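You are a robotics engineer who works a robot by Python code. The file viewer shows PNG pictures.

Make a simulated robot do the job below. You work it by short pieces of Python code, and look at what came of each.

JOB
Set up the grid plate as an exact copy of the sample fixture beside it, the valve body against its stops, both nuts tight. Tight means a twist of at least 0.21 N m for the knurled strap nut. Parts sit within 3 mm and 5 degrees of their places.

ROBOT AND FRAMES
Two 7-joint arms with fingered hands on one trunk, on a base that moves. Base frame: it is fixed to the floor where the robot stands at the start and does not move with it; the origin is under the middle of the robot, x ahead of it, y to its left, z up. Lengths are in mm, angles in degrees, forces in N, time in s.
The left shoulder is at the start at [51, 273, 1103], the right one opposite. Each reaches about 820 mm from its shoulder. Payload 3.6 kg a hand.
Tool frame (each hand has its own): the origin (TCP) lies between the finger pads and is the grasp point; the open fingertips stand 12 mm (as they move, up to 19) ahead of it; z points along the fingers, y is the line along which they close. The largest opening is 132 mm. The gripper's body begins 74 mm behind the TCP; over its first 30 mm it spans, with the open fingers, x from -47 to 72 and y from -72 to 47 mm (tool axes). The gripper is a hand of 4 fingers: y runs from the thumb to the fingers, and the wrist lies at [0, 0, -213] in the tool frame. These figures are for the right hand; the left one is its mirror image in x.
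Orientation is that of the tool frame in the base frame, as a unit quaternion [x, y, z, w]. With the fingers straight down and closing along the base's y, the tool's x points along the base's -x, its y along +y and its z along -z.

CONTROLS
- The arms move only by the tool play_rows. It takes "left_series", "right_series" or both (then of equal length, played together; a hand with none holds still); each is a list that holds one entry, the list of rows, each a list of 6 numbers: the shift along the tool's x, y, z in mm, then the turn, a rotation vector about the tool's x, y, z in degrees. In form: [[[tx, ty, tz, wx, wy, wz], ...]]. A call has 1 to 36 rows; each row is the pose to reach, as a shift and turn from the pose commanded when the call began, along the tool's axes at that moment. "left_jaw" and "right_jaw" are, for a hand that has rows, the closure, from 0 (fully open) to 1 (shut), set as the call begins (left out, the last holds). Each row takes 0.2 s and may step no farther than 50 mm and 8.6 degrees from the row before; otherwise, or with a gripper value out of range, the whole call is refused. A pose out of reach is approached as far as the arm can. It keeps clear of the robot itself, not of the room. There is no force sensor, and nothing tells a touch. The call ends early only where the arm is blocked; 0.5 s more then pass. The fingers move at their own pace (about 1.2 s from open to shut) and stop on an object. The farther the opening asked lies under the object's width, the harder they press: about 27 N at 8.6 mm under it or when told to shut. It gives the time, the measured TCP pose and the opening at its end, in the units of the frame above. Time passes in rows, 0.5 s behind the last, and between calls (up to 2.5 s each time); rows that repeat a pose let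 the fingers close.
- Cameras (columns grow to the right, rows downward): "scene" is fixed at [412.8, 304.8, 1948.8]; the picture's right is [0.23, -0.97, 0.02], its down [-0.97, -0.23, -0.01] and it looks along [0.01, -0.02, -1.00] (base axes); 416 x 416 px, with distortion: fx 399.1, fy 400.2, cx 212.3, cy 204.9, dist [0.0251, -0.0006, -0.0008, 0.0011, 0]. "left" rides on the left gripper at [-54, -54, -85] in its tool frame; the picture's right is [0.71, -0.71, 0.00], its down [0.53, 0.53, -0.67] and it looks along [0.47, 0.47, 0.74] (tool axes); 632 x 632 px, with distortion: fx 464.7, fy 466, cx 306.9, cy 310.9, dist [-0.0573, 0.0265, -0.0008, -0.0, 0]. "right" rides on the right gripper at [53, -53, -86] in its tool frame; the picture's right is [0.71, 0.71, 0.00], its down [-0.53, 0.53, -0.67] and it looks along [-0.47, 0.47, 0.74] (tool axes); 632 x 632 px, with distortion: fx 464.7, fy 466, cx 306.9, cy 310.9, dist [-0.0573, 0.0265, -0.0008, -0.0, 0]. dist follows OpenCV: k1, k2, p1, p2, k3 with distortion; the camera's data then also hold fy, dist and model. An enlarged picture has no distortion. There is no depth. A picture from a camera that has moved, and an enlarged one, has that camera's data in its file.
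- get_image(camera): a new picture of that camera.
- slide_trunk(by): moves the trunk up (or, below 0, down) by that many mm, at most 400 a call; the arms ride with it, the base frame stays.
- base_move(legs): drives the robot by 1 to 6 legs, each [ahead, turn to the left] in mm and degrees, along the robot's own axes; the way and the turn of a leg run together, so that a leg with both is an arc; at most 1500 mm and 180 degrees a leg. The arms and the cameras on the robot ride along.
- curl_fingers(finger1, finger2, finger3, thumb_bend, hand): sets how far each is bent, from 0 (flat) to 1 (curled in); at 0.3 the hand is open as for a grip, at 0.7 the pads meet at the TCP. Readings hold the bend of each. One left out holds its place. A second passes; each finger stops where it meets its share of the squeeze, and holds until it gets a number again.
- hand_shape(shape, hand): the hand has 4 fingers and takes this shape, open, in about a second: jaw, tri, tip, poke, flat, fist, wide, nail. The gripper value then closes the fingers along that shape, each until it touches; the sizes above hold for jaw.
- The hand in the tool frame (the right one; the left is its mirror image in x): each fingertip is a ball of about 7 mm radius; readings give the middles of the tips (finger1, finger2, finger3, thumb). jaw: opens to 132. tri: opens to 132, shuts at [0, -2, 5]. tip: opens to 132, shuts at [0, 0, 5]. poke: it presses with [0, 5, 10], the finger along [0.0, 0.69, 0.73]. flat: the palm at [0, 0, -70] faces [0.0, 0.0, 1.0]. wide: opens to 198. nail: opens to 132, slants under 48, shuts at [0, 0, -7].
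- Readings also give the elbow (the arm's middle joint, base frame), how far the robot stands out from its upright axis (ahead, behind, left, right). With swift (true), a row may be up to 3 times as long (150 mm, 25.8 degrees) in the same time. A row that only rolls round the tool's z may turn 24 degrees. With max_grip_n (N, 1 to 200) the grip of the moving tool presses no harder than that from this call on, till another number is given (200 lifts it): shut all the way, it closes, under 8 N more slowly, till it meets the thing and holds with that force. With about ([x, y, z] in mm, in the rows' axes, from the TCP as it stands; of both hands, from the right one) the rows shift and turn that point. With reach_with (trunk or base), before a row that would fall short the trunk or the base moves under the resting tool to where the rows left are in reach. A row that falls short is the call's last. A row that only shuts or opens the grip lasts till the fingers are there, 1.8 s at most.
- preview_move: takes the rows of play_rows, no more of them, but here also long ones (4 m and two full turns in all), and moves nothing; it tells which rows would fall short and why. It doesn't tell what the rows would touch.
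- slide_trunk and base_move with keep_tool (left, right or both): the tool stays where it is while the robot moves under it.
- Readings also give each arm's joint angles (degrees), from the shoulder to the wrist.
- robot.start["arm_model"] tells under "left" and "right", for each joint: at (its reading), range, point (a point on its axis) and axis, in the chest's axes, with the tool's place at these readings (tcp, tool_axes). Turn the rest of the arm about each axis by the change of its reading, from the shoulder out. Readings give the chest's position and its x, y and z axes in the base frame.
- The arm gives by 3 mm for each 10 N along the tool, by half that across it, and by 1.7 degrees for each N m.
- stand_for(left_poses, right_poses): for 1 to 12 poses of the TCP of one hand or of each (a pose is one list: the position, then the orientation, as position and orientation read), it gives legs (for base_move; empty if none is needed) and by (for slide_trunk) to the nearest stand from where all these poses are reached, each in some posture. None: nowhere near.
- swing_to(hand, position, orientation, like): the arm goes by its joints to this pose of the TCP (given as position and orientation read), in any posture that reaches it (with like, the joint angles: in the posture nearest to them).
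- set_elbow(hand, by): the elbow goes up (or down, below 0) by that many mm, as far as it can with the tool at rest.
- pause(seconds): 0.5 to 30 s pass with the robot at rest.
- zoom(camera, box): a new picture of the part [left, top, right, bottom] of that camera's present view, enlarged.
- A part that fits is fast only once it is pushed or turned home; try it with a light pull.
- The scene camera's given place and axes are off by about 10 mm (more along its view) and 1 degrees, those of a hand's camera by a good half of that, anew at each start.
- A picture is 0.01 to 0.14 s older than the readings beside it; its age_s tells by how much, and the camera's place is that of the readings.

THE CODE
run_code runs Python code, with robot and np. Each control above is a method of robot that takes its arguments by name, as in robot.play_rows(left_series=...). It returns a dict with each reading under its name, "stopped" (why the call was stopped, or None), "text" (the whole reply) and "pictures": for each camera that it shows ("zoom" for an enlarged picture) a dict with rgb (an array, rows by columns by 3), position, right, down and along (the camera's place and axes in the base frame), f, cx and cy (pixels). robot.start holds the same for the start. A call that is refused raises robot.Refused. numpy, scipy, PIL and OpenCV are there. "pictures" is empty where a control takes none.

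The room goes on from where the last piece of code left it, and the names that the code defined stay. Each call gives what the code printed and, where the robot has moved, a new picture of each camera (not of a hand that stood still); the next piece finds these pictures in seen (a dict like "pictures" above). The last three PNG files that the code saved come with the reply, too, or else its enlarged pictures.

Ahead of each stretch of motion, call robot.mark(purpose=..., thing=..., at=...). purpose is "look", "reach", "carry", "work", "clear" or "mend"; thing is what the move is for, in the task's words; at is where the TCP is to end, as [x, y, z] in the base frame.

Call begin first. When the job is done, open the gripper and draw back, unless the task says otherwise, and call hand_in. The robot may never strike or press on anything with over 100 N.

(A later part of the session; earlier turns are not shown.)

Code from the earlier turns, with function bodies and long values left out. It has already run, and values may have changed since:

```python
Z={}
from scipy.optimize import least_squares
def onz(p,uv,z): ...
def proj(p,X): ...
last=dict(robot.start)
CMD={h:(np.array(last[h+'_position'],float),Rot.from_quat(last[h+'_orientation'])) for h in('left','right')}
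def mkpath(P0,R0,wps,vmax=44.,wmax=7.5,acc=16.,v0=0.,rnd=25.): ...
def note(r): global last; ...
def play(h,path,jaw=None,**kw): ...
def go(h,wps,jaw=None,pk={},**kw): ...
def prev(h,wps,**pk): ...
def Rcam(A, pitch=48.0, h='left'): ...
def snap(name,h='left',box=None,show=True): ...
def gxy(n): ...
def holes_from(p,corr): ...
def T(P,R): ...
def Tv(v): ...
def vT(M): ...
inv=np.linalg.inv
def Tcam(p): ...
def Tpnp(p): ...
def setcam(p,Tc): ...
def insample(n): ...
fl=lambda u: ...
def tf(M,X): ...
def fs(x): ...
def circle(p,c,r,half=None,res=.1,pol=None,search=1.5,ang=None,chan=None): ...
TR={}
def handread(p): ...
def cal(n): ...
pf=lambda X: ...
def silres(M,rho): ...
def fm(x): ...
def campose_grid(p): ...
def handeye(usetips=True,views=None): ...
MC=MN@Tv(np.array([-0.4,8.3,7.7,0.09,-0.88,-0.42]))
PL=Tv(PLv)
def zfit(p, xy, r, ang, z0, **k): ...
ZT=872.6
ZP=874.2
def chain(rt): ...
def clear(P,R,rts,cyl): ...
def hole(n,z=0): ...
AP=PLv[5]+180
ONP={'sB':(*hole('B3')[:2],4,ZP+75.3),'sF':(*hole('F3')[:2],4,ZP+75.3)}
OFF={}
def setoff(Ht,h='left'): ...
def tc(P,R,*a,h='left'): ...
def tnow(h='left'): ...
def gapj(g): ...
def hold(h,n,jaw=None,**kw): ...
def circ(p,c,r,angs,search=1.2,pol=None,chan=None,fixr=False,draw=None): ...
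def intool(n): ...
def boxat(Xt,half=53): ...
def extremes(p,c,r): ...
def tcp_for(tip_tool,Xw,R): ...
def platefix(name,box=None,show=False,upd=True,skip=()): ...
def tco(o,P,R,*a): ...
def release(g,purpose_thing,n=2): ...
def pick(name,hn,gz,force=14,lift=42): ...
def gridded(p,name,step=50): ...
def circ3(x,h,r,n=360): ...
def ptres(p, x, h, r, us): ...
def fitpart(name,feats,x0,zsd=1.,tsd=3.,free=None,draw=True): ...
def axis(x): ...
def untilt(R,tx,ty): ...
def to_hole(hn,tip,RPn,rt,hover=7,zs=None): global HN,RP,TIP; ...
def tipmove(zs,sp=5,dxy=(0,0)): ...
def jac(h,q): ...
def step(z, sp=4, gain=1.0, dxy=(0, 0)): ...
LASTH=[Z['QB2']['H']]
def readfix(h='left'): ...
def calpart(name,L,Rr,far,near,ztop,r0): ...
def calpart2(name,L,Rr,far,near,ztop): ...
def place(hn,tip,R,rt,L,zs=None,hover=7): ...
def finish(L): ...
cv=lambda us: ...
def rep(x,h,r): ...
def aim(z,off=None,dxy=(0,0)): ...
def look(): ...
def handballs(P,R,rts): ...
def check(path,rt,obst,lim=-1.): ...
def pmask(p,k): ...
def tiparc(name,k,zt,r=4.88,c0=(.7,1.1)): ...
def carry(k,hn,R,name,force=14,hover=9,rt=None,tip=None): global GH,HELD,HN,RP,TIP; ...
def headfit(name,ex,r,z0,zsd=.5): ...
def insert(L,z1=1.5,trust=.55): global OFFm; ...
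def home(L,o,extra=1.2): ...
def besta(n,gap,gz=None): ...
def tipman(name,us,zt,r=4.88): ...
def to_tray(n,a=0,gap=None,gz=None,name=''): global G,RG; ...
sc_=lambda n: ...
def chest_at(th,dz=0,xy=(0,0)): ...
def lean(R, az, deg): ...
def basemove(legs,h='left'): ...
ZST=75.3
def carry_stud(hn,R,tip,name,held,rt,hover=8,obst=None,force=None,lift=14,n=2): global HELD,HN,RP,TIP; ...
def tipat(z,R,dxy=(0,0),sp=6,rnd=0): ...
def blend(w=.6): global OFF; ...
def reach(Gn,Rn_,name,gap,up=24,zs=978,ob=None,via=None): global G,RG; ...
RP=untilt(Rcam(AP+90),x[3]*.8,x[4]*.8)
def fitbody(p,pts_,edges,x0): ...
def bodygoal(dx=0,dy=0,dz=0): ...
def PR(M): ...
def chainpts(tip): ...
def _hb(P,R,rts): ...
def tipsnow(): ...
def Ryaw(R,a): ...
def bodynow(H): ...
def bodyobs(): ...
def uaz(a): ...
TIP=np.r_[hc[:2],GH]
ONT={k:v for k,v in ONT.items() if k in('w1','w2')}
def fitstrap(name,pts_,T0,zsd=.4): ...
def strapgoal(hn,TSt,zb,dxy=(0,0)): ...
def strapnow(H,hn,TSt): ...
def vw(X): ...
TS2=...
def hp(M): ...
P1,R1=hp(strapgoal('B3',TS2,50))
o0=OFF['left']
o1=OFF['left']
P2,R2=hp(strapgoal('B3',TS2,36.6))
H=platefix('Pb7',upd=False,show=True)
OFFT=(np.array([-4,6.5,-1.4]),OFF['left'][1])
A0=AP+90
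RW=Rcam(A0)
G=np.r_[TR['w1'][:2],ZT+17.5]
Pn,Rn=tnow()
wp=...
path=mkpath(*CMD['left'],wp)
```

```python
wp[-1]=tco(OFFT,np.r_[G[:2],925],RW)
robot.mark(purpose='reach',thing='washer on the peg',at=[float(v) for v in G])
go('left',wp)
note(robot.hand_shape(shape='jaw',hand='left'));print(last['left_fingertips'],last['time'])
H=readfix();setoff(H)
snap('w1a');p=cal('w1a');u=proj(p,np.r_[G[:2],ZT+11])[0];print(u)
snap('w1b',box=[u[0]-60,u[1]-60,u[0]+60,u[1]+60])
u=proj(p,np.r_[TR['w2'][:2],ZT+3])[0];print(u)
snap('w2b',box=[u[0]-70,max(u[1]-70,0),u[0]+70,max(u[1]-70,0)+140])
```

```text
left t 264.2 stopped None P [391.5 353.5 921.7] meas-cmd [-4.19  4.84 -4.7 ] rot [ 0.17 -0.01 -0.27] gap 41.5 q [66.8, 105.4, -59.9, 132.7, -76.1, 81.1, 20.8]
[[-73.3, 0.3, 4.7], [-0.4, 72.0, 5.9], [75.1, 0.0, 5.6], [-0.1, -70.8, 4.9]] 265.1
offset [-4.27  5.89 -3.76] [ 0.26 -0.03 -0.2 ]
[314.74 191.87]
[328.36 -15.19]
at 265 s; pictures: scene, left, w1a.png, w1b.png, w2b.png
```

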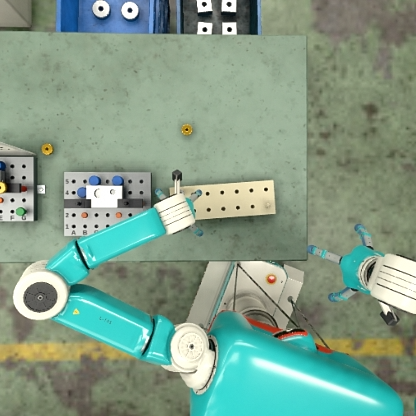

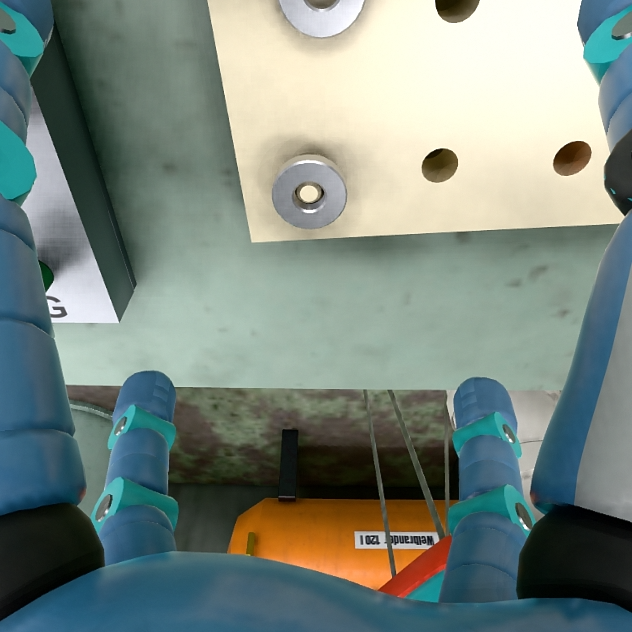

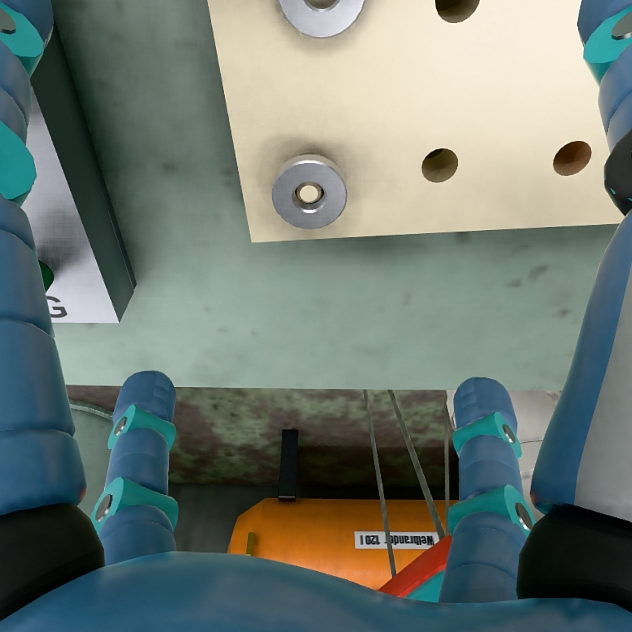

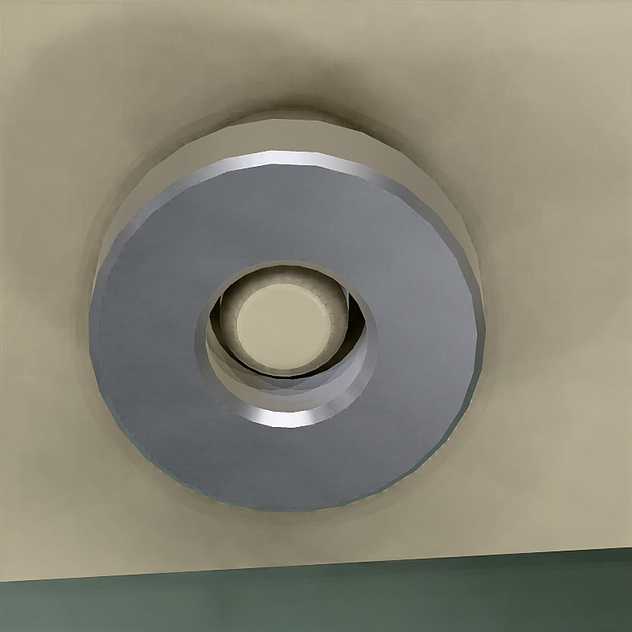

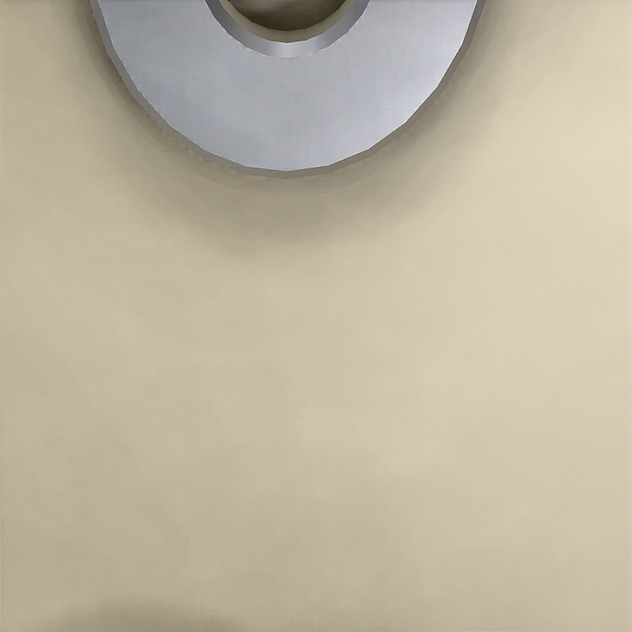

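```python
p=cal('w1b')
for D in (22,):
    s=least_squares(lambda x:(extremes(p,x,D/2)[:3]-[89,486,511]),[391,355,ZT+13]);print(D,s.x,s.x[2]-ZT,s.fun)
W1=s.x.copy()
print(extremes(p,W1+[0,0,.6],10.4),extremes(p,W1-[0,0,3.8],11),extremes(p,W1,4.5),extremes(p,W1+[0,0,.6],5.1))
p2=cal('w2b')
for h in (4.4,8,12.9):
    c=onz(p2,np.array([[286,0]]),ZT+h)[0] if False else None
    print(h,circ(p2,[TR['w2'][0],TR['w2'][1]+1,ZT+h],11,[(115,255)],search=3)) 
pts=np.array([[90,0],[484,0],[286,178],[150,122],[430,112]])
for h in (4.4,8,12.9):
    E=np.array([np.ravel(onz(p2,u,ZT+h)) for u in pts]);s=least_squares(lambda a:np.hypot(*(E[:,:2]-a[:2]).T)-a[2],[440,363,11]);print(h,s.x,s.fun)
print(TR['w1'],TR['w2'])
# tray holes as a check of height
pa=cal('w1a')
for u in ((439.5,165),(572.5,158.5)):
    X=np.ravel(onz(pa,np.array(u),ZT));print(X,circ(pa,X,5.5,[(0,358)],search=1.5))
snap('scC','scene',box=[60,158,156,254])
```

```text
22 [390.78 356.48 885.16] 12.555978195992452 [-0. -0.  0.]
[ 99.03 475.57 507.65 165.44] [ 94.12 482.93 476.82 119.38] [206.16 368.37 412.25 264.76] [194.88 379.34 427.01 259.54]
4.4 (array([440.24, 365.1 , 877.  ]), 10.436, 0.011)
8 (array([440.64, 365.21, 880.6 ]), 10.147, 0.012)
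12.9 (array([441.18, 365.37, 885.5 ]), 9.758, 0.012)
4.4 [440.12 365.08  10.88] [-0.03 -0.05 -0.14  0.1   0.12]
8 [440.53 365.2   10.58] [-0.03 -0.05 -0.13  0.1   0.12]
12.9 [441.08 365.36  10.17] [-0.03 -0.05 -0.13  0.1   0.11]
[391.69 355.16 886.  ] [440.94 363.65 877.  ]
[403.81 319.01 872.6 ] (array([403.66, 318.99, 872.6 ]), 5.495, 0.039)
[415.5  280.64 872.6 ] (array([415.48, 280.94, 872.6 ]), 5.507, 0.03)
at 265 s; pictures: scC.png
```

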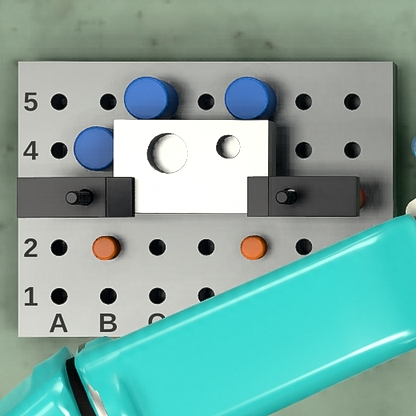

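```python
G=np.r_[W1[:2],W1[2]+.6+3.6];RG=RW
o=OFF['left'];OFF['left']=(np.array([o[0][0],o[0][1],-3.0]),o[1])
robot.mark(purpose='reach',thing='washer on the peg',at=[float(v) for v in G])
go('left',[tc(G+[0,0,14],RG,7,0),tc(G,RG,6)],jaw=gapj(34),max_grip_n=6)
H=readfix();print(H[:3,3]-G,last['left_fingertips'])
snap('w1c',box=boxat([0,0,4],70))
```

```text
left t 266.9 stopped None P [390.7 354.2 890.3] meas-cmd [-4.35  3.61 -2.06] rot [0.11 0.01 0.14] gap 41.8 q [62.7, 104.3, -62.2, 133.3, -80.9, 76.3, 22.0]
[ 0.87 -1.54  0.71] [[-26.5, -0.3, 4.7], [-0.4, 25.7, 5.6], [25.9, -0.6, 7.1], [-0.1, -30.5, 5.7]]
at 267 s; pictures: scene, left, w1c.png
```

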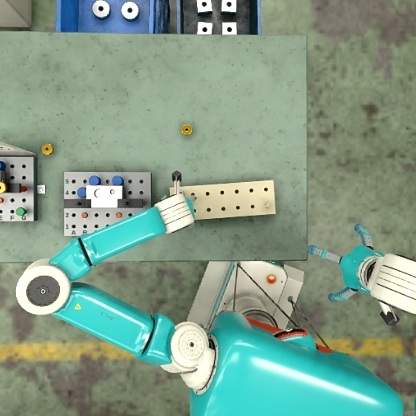

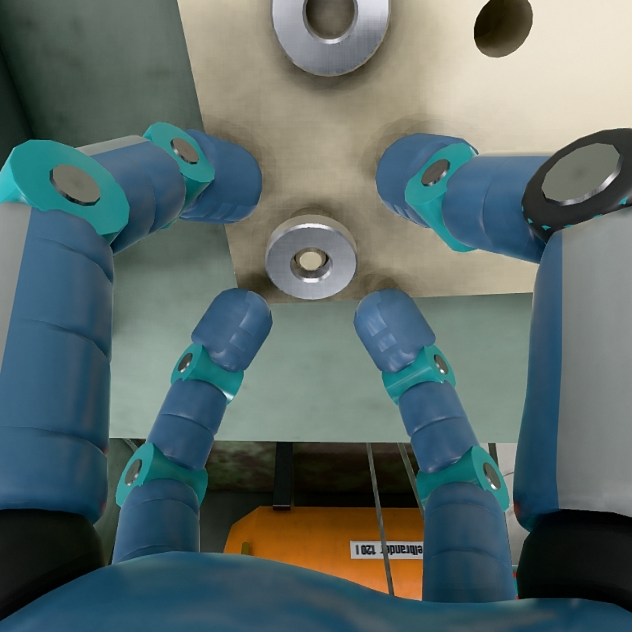

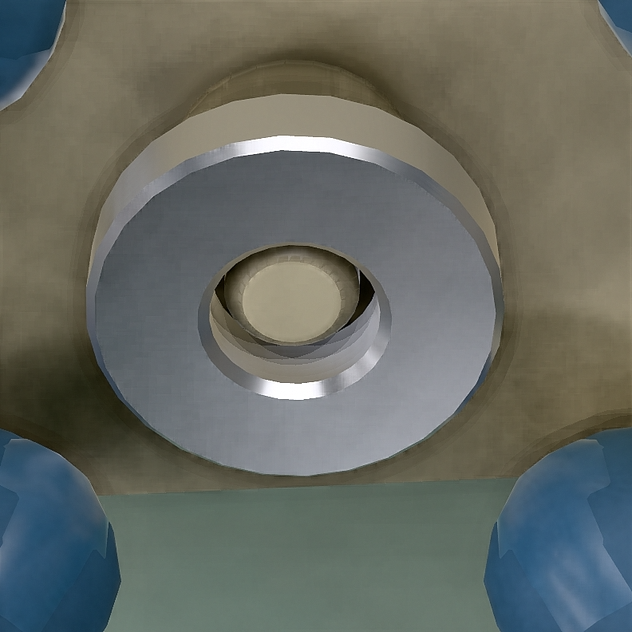

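```python
def wfit(name,ex,x0=(0,0,4),r=11):
    # ex: left,right,bottom extremes of the washer's upper rim (0.6 below top) ; tool frame
    p=intool(name)
    s=least_squares(lambda x:(extremes(p,x,r)[:3]-ex),x0);print('rim centre',s.x,'top edge px',extremes(p,s.x,r)[3]);return s.x
x=wfit('w1c',[86,502,476])
H=handread(Z['w1c']);print(tf(H,x),W1, RG.apply([x[0],x[1],0]))
```

```text
rim centre [-0.31  1.3   4.92] top edge px 137.9700591466007
[390.71 355.87 885.14] [390.78 356.48 885.16] [-0.94  0.95  0.  ]
at 267 s; pictures: none, as the robot has not moved
```

```python
Pc,Rc=CMD['left'];Pt=Pc+[-.6,.6,-1.2]
play('left',[(Pt,Rc)]*2,jaw=1,max_grip_n=6)
print(last['left_fingertips'],last['left_finger_gap'])
snap('w1d',box=boxat([0,0,4],70))
```

```text
left t 267.9 stopped None P [389.9 355.2 889. ] meas-cmd [-4.55  4.01 -2.16] rot [0.11 0.01 0.14] gap 18.5 q [62.5, 104.5, -62.3, 133.5, -81.1, 76.0, 21.9]
[[-17.3, -0.3, 6.4], [-0.3, 15.9, 5.5], [16.3, 0.5, 6.2], [0.7, -17.7, 5.9]] 18.5
at 268 s; pictures: scene, left, w1d.png
```

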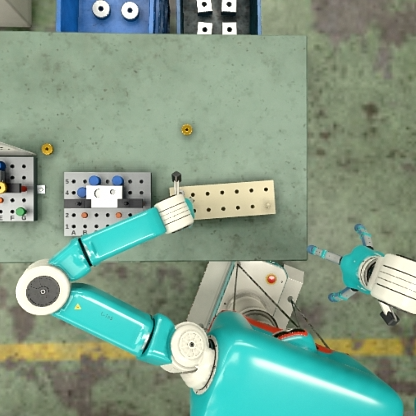

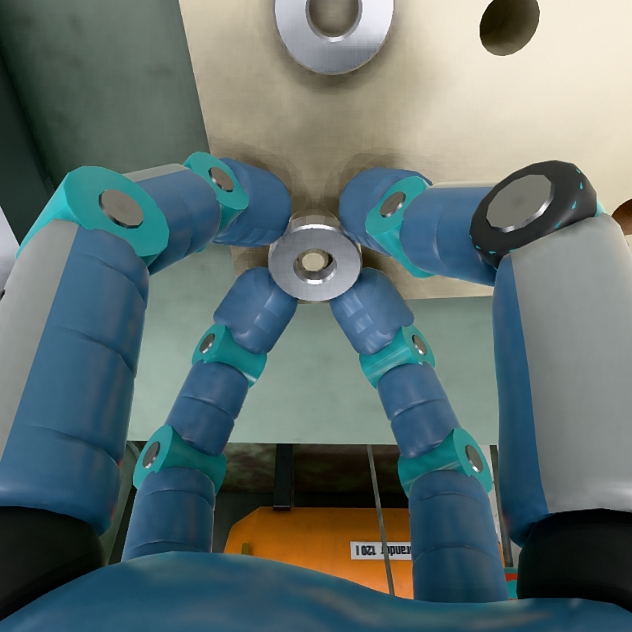

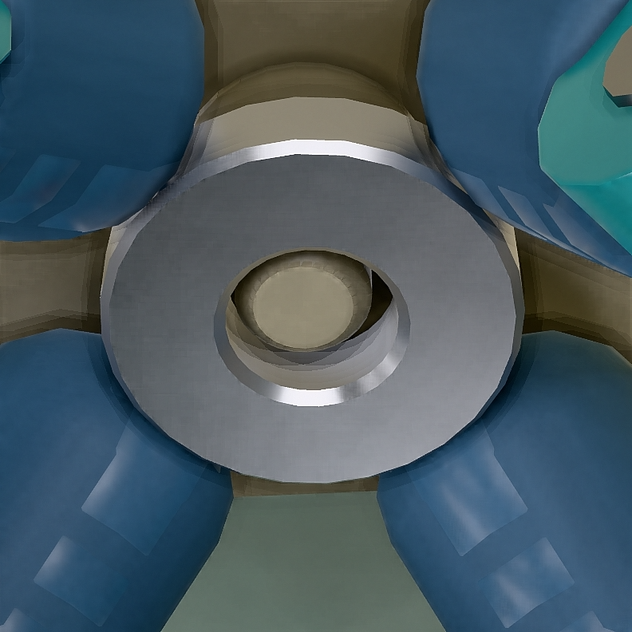

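```python
x=wfit('w1d',[101,524,483])
ONT.pop('w1');ONT['peg1']=(W1[0],W1[1],8,ZT+9)
OFFT=(np.array([-4.0,4.8,-2.5]),OFF['left'][1]);OFFP=(np.array([-3.5,4.6,-1.8]),OFF['left'][1])
OFF['left']=OFFT
obs={k:v for k,v in {**ONP,**ONT}.items() if k!='peg1'}
carry_stud('F3',RW,x+[0,0,4.4],'washer',[[0,0,4,5],[7,0,6,4],[-7,0,6,4],[0,7,6,4],[0,-7,6,4]],17,hover=5,obst=obs,lift=10)
snap('w1e',box=boxat([0,0,4],70))
print('tip off stud',tf(inv(PL),tf(LASTH[0],TIP))-gxy('F3'))
```

```text
rim centre [-0.25 -0.01  3.3 ] top edge px 139.96752542229956
clearance [19.4, 24.9, 37.1, 26.3, 17.4, 6.5, 8.3, 2.5] (2.5, 'sF')
left t 270.0 stopped None P [381.  489.3 961.9] meas-cmd [-6.08  5.12 -2.1 ] rot [ 0.01 -0.04  0.14] gap 19.2 q [69.0, 124.1, -68.9, 118.6, -68.0, 80.7, -11.7]
PF3 ['F1', 'F4', 'G4'] rms 0.05 vs read [-0.04 -1.29 -0.26 -0.    0.01 -0.04] sd [0.14 0.11 0.09]
offset [-4.54  4.59 -1.93] [ 0.   -0.14  0.14]
finger centre -1.1500000000000004 -1.0499999999999998
tip off stud [-0.19 -1.01 80.17]
at 270 s; pictures: scene, left, w1e.png
```

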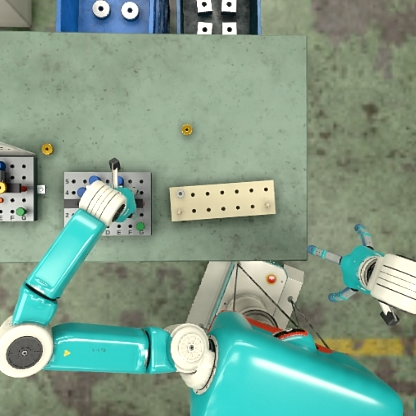

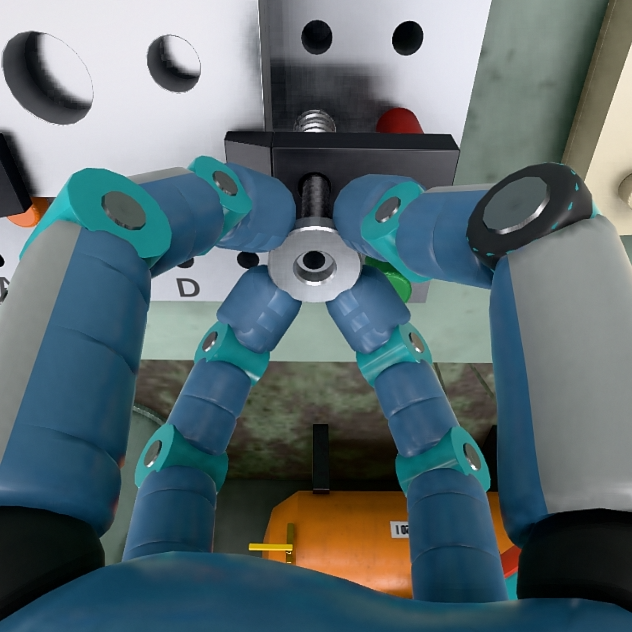

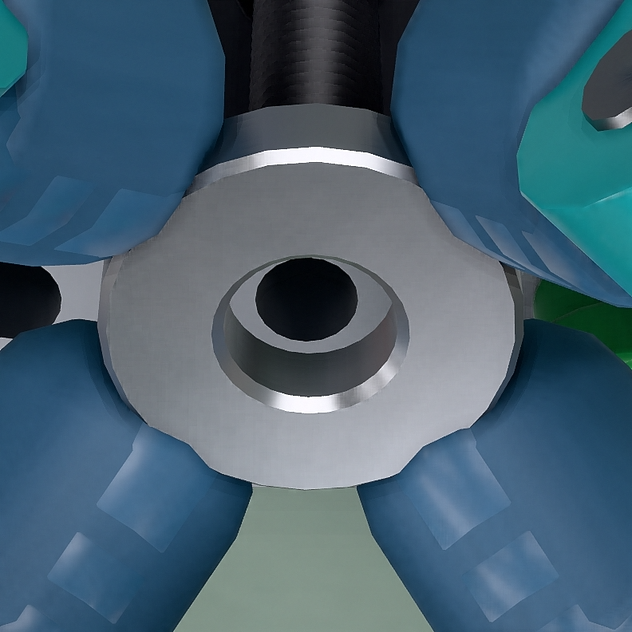

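```python
x=wfit('w1e',[98,524,490]);TIP=x+[0,0,4.4]
o=tf(inv(PL),tf(LASTH[0],TIP))-gxy('F3');print(o)
blend(.7)
go('left',[tipat(ZST+1,RP,sp=4),tipat(ZST-3,RP,sp=3)])
look();snap('w1f',box=boxat([0,0,4],70));print(last['left_fingertips'])
```

```text
rim centre [-0.45 -0.1   2.46] top edge px 145.3854933165971
[-0.27 -0.8  81.01]
left t 271.1 stopped None P [381.9 487.1 952.9] meas-cmd [-5.72  3.03 -2.39] rot [ 0.4   0.08 -0.08] gap 19.3 q [68.2, 123.4, -69.4, 119.2, -69.1, 79.6, -11.3]
QF3 ['F4', 'G4'] rms 0.06 vs read [ 0.27 -1.15 -0.54  0.01 -0.   -0.04] sd [0.16 0.16 0.15]
   tip off hole [ 1.16 -0.27 72.23] offset [-4.21  3.37 -2.  ]
[[-16.6, 0.0, 3.9], [-0.1, 14.1, 5.0], [14.3, 0.5, 5.1], [-0.1, -16.2, 5.2]]
at 271 s; pictures: scene, left, w1f.png
```

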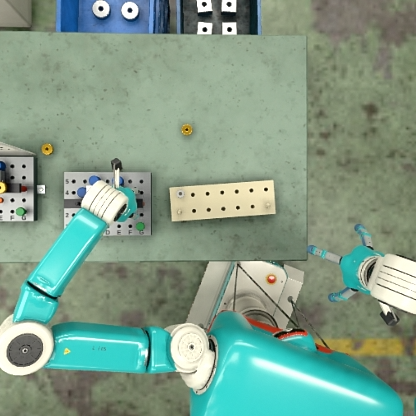

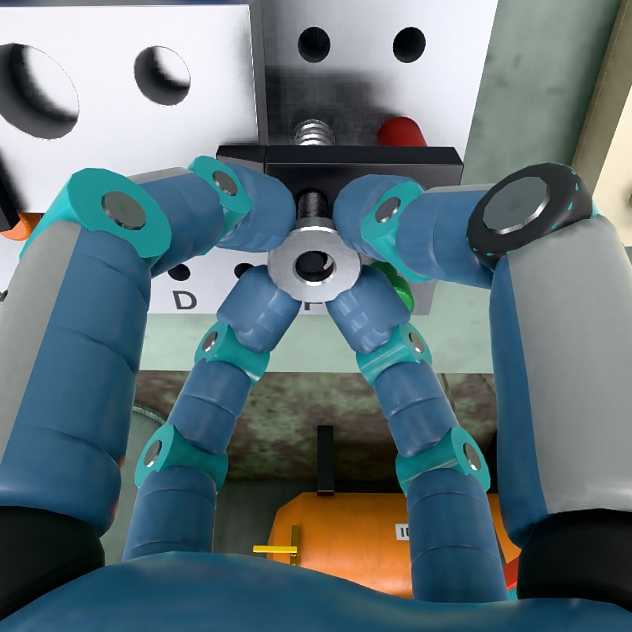

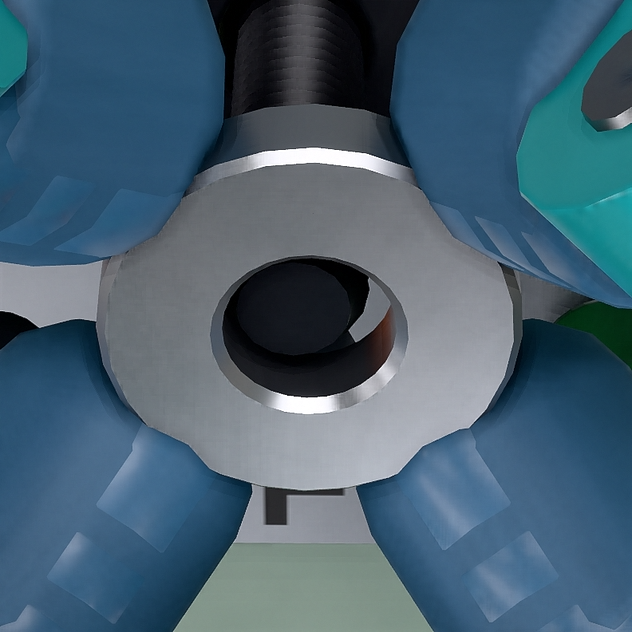

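```python
o0=OFF['left'];o1=LASTH[0][:3,3]-CMD['left'][0];OFF['left']=(o0[0]*.35+o1*.65,o0[1])
go('left',[tipat(56,RP,sp=8)])
look()
release(36,'washer on stud F3')
snap('w1g',box=boxat([0,0,8],80));print(last['left_fingertips'])
```

```text
left t 272.1 stopped None P [382.6 489.3 936.6] meas-cmd [-5.01  4.44 -2.43] rot [ 0.4   0.08 -0.08] gap 19.3 q [66.7, 123.0, -71.0, 119.8, -70.4, 76.6, -11.2]
QF3 ['D1', 'F4', 'G4'] rms 0.39 vs read [ 0.13 -0.57 -0.21 -0.01 -0.06 -0.08] sd [0.13 0.04 0.07]
   tip off hole [-0.19  0.06 55.73] offset [-4.2   3.95 -2.25]
left t 273.5 stopped None P [382.6 489.3 937. ] meas-cmd [-5.01  4.44 -2.03] rot [ 0.2  -0.03 -0.03] gap 36.2 q [66.7, 123.0, -71.0, 119.8, -70.4, 76.6, -11.3]
[[-24.8, 0.6, 4.8], [0.0, 23.9, 5.3], [25.5, -1.0, 4.6], [0.0, -24.8, 5.1]]
at 274 s; pictures: scene, left, w1g.png
```

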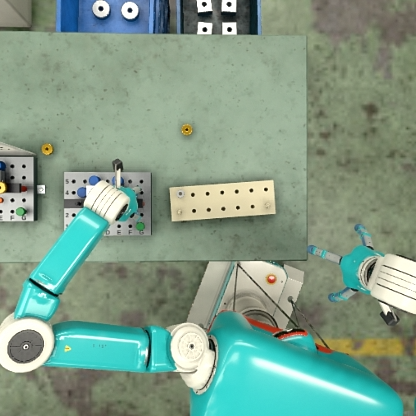

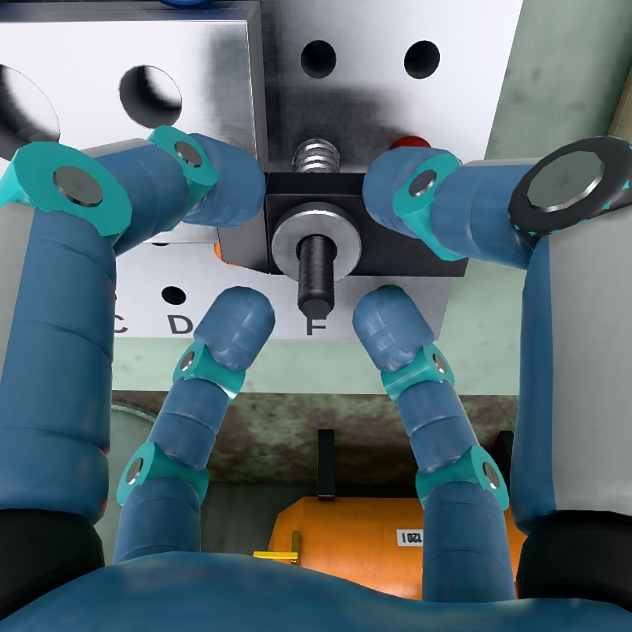

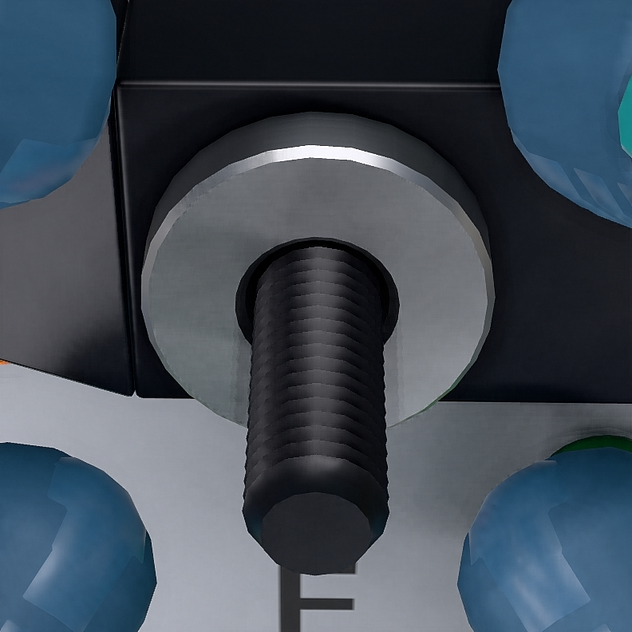

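```python
w=tf(PL,gxy('F3'));ONP['wF']=(w[0],w[1],11,ZP+54)
OFFP=(np.array([-4.2,4.0,-2.0]),OFF['left'][1]);OFF['left']=OFFP
W2=np.array([440.1,364.9,ZT+4.0])
obs={k:v for k,v in {**ONP,**ONT}.items() if k!='w2'}
G=np.r_[W2[:2],ZT+12.3];RG=RW
Pn,Rn=tnow()
wp=[tc(np.r_[Pn[:2],958],Rn,20,0),tc(np.r_[Pn[:2],985],Rn,None,14),tco(OFFT,np.r_[G[:2],G[2]+70],RG,None,35),tco(OFFT,G+[0,0,18],RG,26,0),tco(OFFT,G+[0,0,4],RG,10)]
path=mkpath(*CMD['left'],wp);check(path,24.5,obs);prev('left',wp)
robot.mark(purpose='reach',thing='washer lying on the tray',at=[float(v) for v in G])
play('left',path)
H=readfix();setoff(H);print(H[:3,3]-G)
snap('w2c',box=boxat([0,0,12],70))
```

```text
clearance [4.4, 13.5, 17.4, 18.7, 33.6, 47.6, 42.9, 25.6, 19.8, 17.2] (4.4, 'stF0')
10 rows; every row is in reach
left fingertips at the last pose, as now bent (base frame): [[452.0, 385.0, 883.0], [419.0, 377.0, 883.0], [426.0, 343.0, 884.0], [461.0, 351.0, 884.0]]
left t 275.9 stopped None P [439.6 364.  889.7] meas-cmd [-4.5  3.9 -1.7] rot [ 0.01 -0.05 -0.43] gap 36.2 q [67.7, 98.6, -66.7, 122.7, -81.1, 78.8, 16.4]
offset [-5.07  3.48 -2.49] [ 0.09 -0.11 -0.45]
[-1.07 -1.32  4.01]
at 276 s; pictures: scene, left, w2c.png
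```

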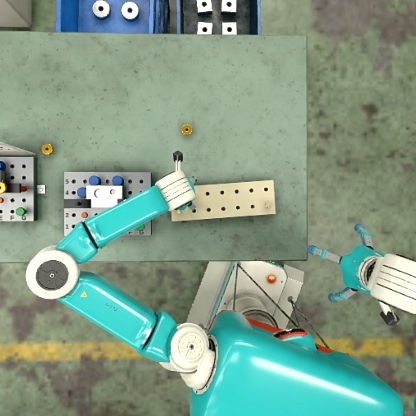

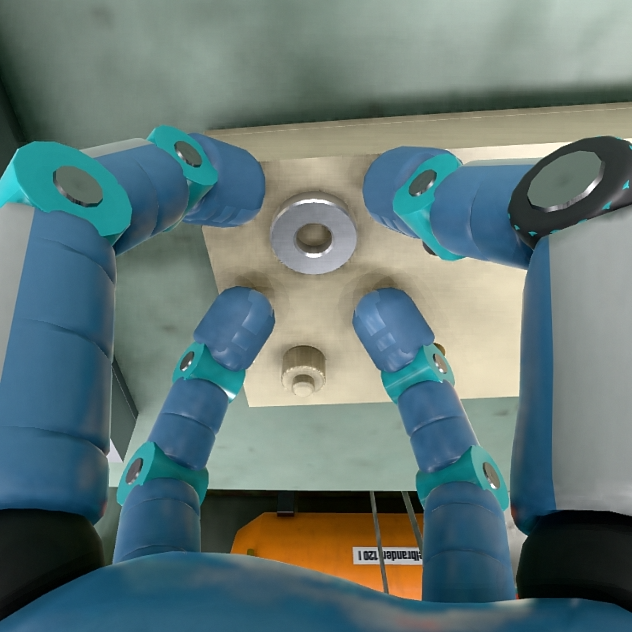

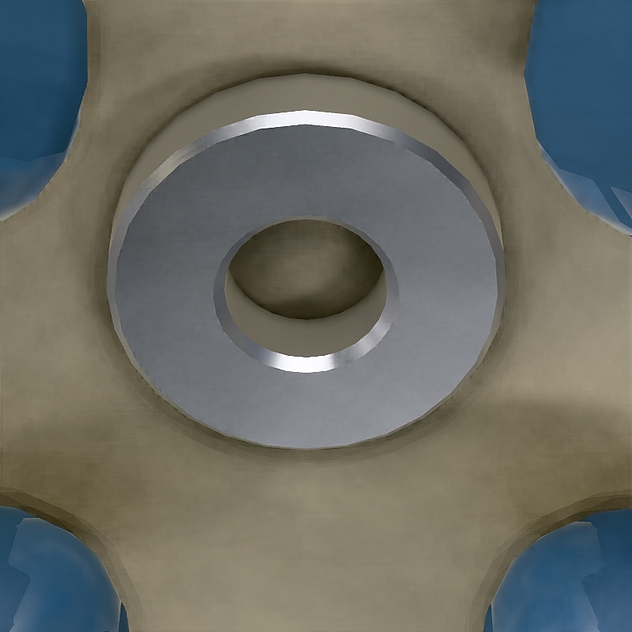

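```python
x=wfit('w2c',[107,505,449],x0=(0,0,12));H=handread(Z['w2c']);print(tf(H,x),ZT+4.4,RG.apply([x[0],x[1],0]))
print(extremes(intool('w2c'),x+[0,0,3.8],11))
```

```text
rim centre [-1.12 -0.34 13.11] top edge px 111.25795105547053
[439.93 364.31 875.8 ] 877.0 [0.88 0.77 0.  ]
[112.1  500.57 410.55  76.31]
at 276 s; pictures: none, as the robot has not moved
```

```python
Pc,Rc=CMD['left'];Pt=Pc+[.6,.6,-5.2]
play('left',[(Pc+[.4,.4,-3.4],Rc),(Pt,Rc)])
H=readfix();print(H[:3,3],H[2,3]-ZT,last['left_fingertips'])
snap('w2d',box=boxat([0,0,8],70))
```

```text
left t 276.6 stopped None P [438.8 364.4 886.2] meas-cmd [-5.9  3.7  0. ] rot [ 0.11  0.01 -0.01] gap 36.5 q [67.2, 98.4, -66.9, 122.4, -81.6, 78.3, 16.5]
[438.95 364.68 885.6 ] 13.001505442587586 [[-24.8, 0.6, 4.8], [0.6, 25.3, 5.1], [25.5, -1.0, 4.6], [0.0, -24.8, 5.1]]
at 277 s; pictures: scene, left, w2d.png
```

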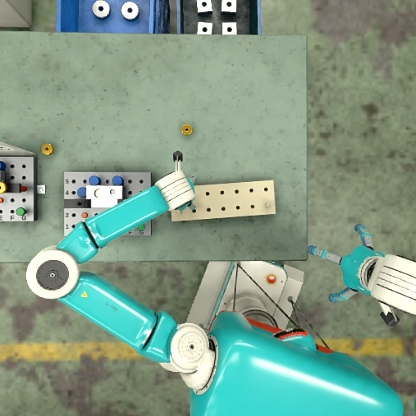

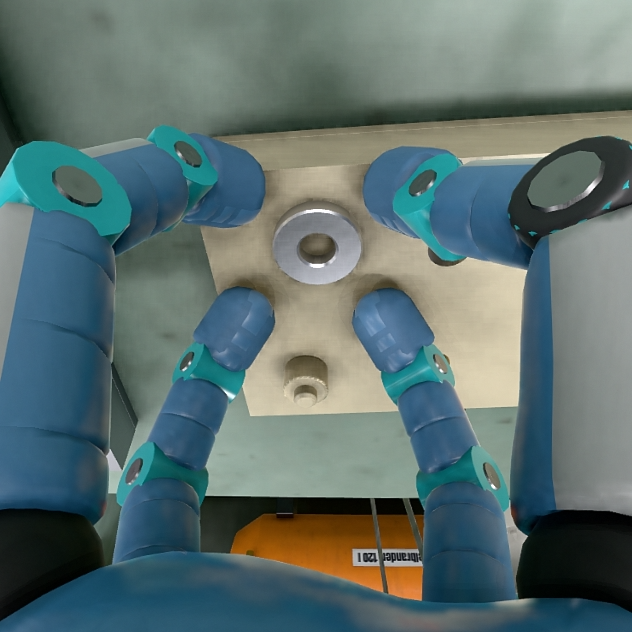

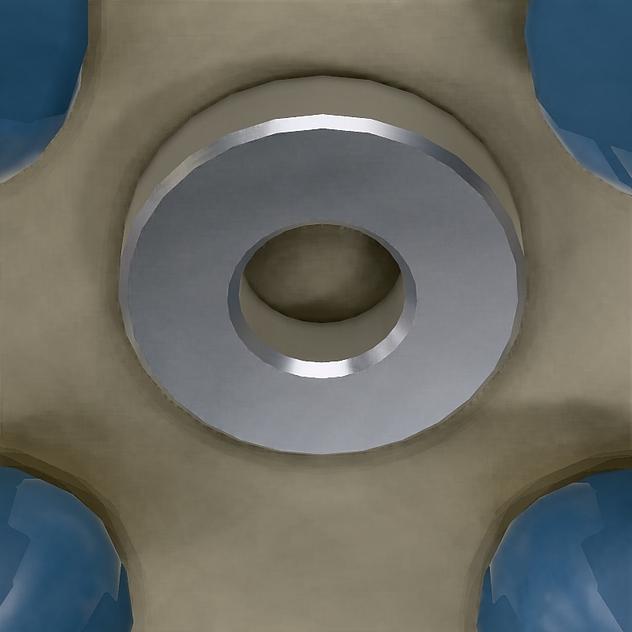

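```python
x=wfit('w2d',[119,526,455],x0=(0,0,9))
hold('left',3,jaw=1,max_grip_n=5);print(last['left_fingertips'])
snap('w2e',box=boxat([0,0,8],70))
```

```text
rim centre [-0.15 -0.66  9.31] top edge px 115.65978246237324
left t 278.1 stopped None P [440.2 363.4 885.9] meas-cmd [-4.5  2.7 -0.3] rot [ 0.01 -0.04  0.09] gap 15.5 q [67.3, 98.4, -66.9, 122.4, -81.5, 78.3, 16.7]
[[-14.3, 0.6, 4.4], [0.3, 15.0, 5.1], [12.6, -0.3, 4.5], [0.3, -12.0, 4.8]]
at 278 s; pictures: scene, left, w2e.png
```

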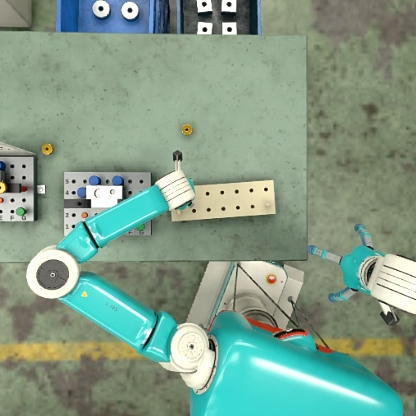

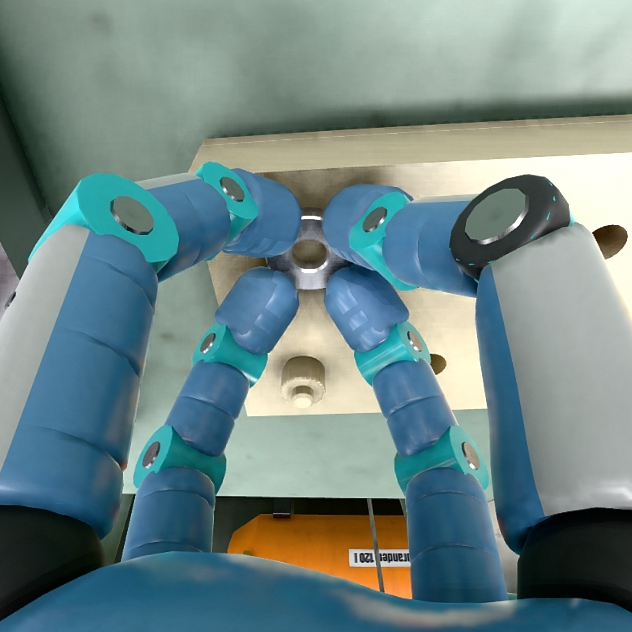

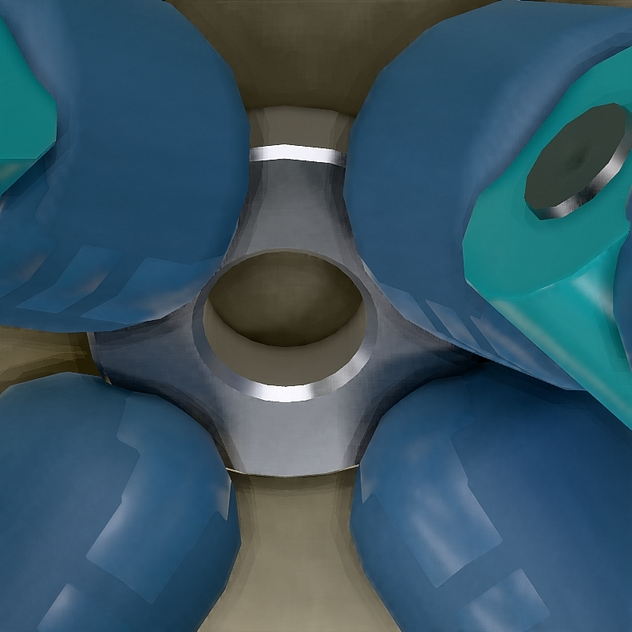

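```python
H=handread(Z['w2e']);p=intool('w2e')
s=least_squares(lambda x:np.r_[(extremes(p,x,5.1)-[192,377,402,249]),(x[2]-8.5)*3],[0,0,8.5]);print(s.x,s.fun);W2=tf(H,s.x);print(W2)
Pc,Rc=CMD['left']
robot.mark(purpose='mend',thing='washer lying on the tray',at=[float(v) for v in tnow()[0]+[0,0,18]])
play('left',[(Pc+[0,0,z],Rc) for z in (1.5,8,15,18)],jaw=gapj(40),max_grip_n=20)
note(robot.hand_shape(shape='nail',hand='left'));print(last['left_fingertips'],last['left_finger_gap'],last['time'])
snap('w2f',box=boxat([0,0,27],70))
```

```text
[-0.36  2.    8.8 ] [-1.    1.    0.47 -0.35  0.89]
[438.02 365.42 876.89]
left t 279.4 stopped None P [440.7 364.7 901.6] meas-cmd [-4.   4.  -2.6] rot [ 0.01 -0.04  0.09] gap 38.6 q [68.6, 99.2, -65.6, 122.0, -79.6, 80.4, 16.0]
[[-88.9, 0.2, -3.2], [0.1, 71.6, 5.1], [88.8, 0.8, -3.9], [0.5, -71.3, 5.2]] 127.0 280.3
at 280 s; pictures: scene, left, w2f.png
```

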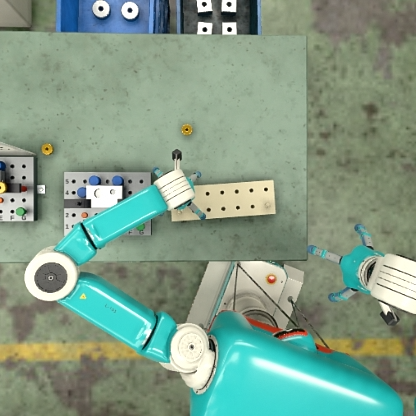

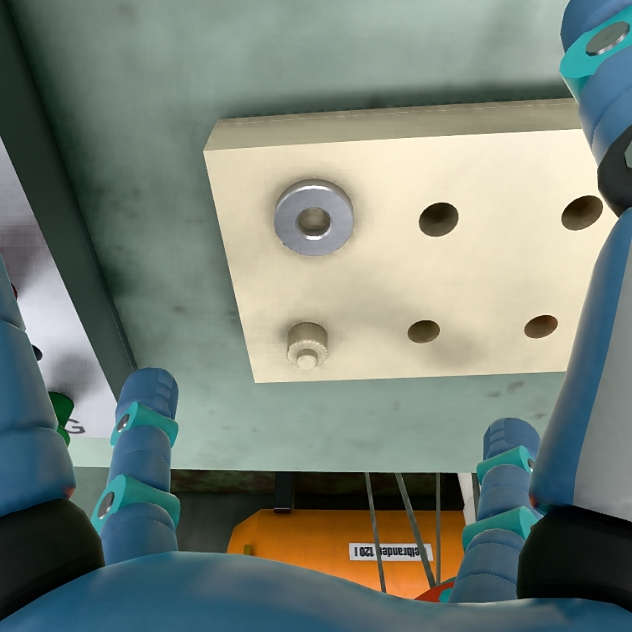

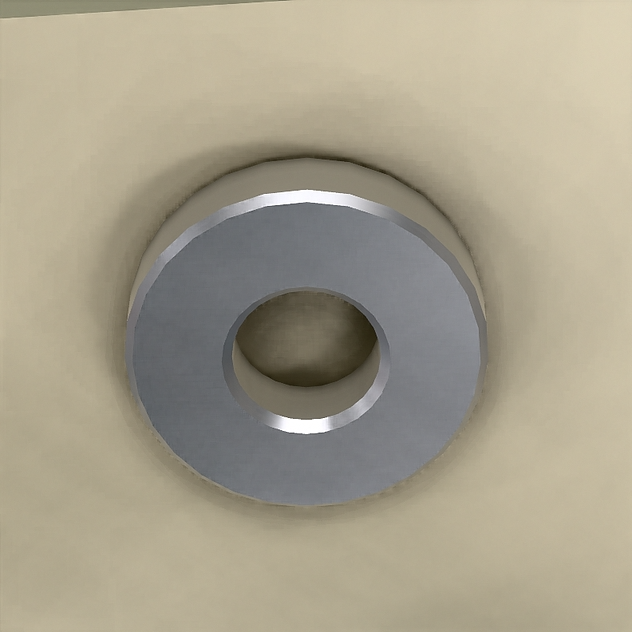

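```python
x=wfit('w2f',[126,487,506],x0=(0,0,25));H=handread(Z['w2f']);W2=tf(H,x);print(W2,H[:3,3]);setoff(H)
G=np.r_[W2[:2],ZT+19]
robot.mark(purpose='reach',thing='washer lying on the tray',at=[float(v) for v in np.r_[W2[:2],ZT+6]])
Pc,Rc=CMD['left'];Pt,Rt=tc(G,RG)
play('left',[(Pc+(Pt-Pc)*t,Rt) for t in (.1,.3,.6,.85,1)],jaw=gapj(32))
print(last['left_fingertips'],last['left_finger_gap']);H=readfix();print(H[:3,3]-G)
snap('w2g',box=boxat([0,0,8],100))
```

```text
rim centre [ 1.03  1.83 25.82] top edge px 191.30698786126777
[438.1  364.93 876.07] [440.21 364.94 901.89]
offset [-4.49  4.24 -2.31] [ 0.06 -0.01  0.06]
left t 281.8 stopped None P [438.2 364.8 890.5] meas-cmd [-4.39  4.11 -3.41] rot [-0.1   0.03 -0.26] gap 52.5 q [67.3, 98.9, -66.2, 122.7, -80.8, 79.0, 16.0]
[[-95.8, 0.4, -8.1], [0.4, 27.9, -6.2], [96.2, -0.1, -10.3], [0.2, -38.9, 1.8]] 52.5
[-0.22  0.61 -0.56]
at 282 s; pictures: scene, left, w2g.png
```

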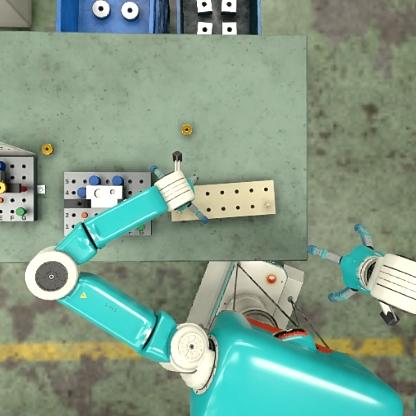

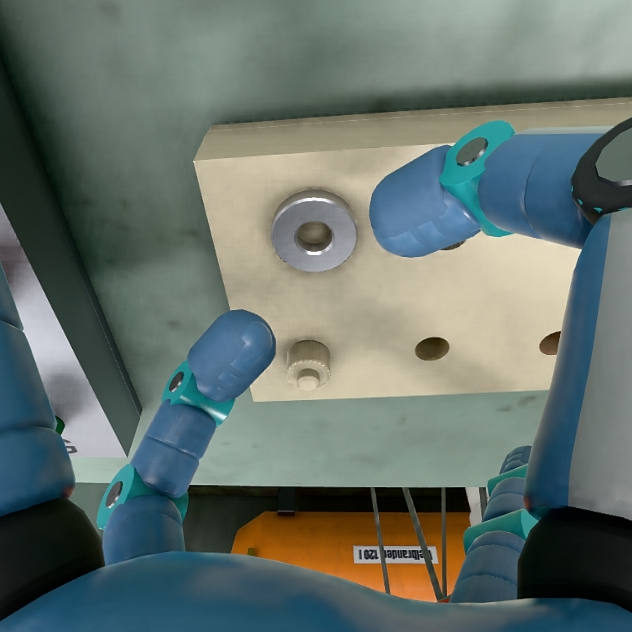

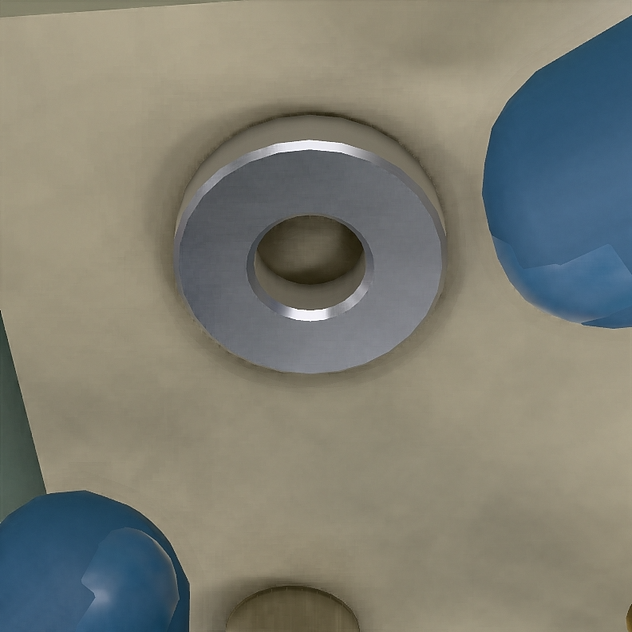

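```python
r=robot.get_image(camera='left');print(r['text'][:900]);print(Z['w2g']['tips'])
snap('w2h');snap('w2i',box=boxat([0,0,0],150))
```

```text
taken
[[-95.8   0.4  -8.1]
 [  0.4  27.9  -6.2]
 [ 96.2  -0.1 -10.3]
 [  0.2 -38.9   1.8]]
at 282 s; pictures: w2h.png, w2i.png
```

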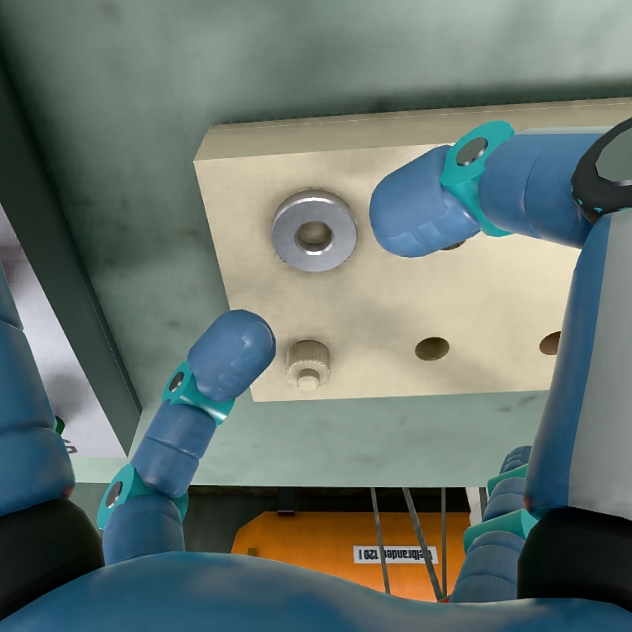

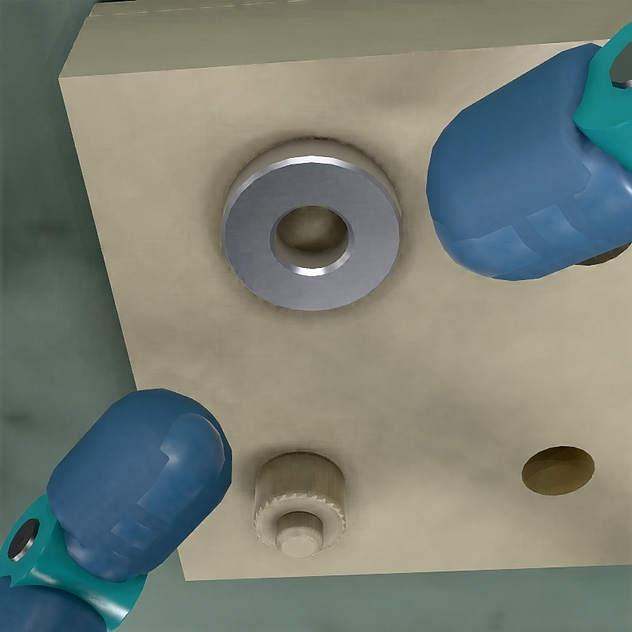

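```python
p=intool('w2h')
for u in ((404,215),(243,341)):
    s=least_squares(lambda a:proj(p,np.array([0,a[0],a[1]]))[0]-u,[0,0]);print(s.x,s.fun)
p=intool('w2d')
p0=intool('w1g');print(proj(setcam(Z['H1'],MC),np.array([[0,-24.8,5.1],[0,24.3,5.1],[0,-23,-7],[0,23,-7]])))
x=wfit('w2g',[174,447,373],x0=(0,0,14))
```

```text
[-24.68  -3.09] [0. 0.]
[25.55 -3.76] [0. 0.]
[[398.99 194.86]
 [249.98 314.5 ]
 [399.94 230.64]
 [248.1  345.46]]
rim centre [-0.53  0.07 15.17] top edge px 140.50051657489735
at 282 s; pictures: none, as the robot has not moved
```

```python
Pc,Rc=CMD['left'];d=RG.apply([x[0],x[1],0])*.7
play('left',[(Pc+d*t+[0,0,-z],Rc) for t,z in ((.5,6),(1,11.5),(1,14.5))])
print(last['left_fingertips'],last['left_finger_gap']);H=readfix();print(H[:3,3],H[2,3]-ZT,H[:3,3]-CMD['left'][0])
snap('w2j',box=boxat([0,0,0],110))
```

```text
left t 283.3 stopped None P [438.8 364.7 877.2] meas-cmd [-3.95  3.67 -2.21] rot [-0.16  0.13 -0.1 ] gap 32.1 q [65.7, 98.2, -67.0, 122.7, -82.7, 77.2, 16.4]
[[-95.8, 0.4, -8.1], [-0.3, 23.0, -6.6], [93.5, -0.3, -6.6], [0.2, -23.5, -6.4]] 32.1
[438.7  365.14 876.19] 3.592173256967044 [-4.04  4.11 -3.22]
at 283 s; pictures: scene, left, w2j.png
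```

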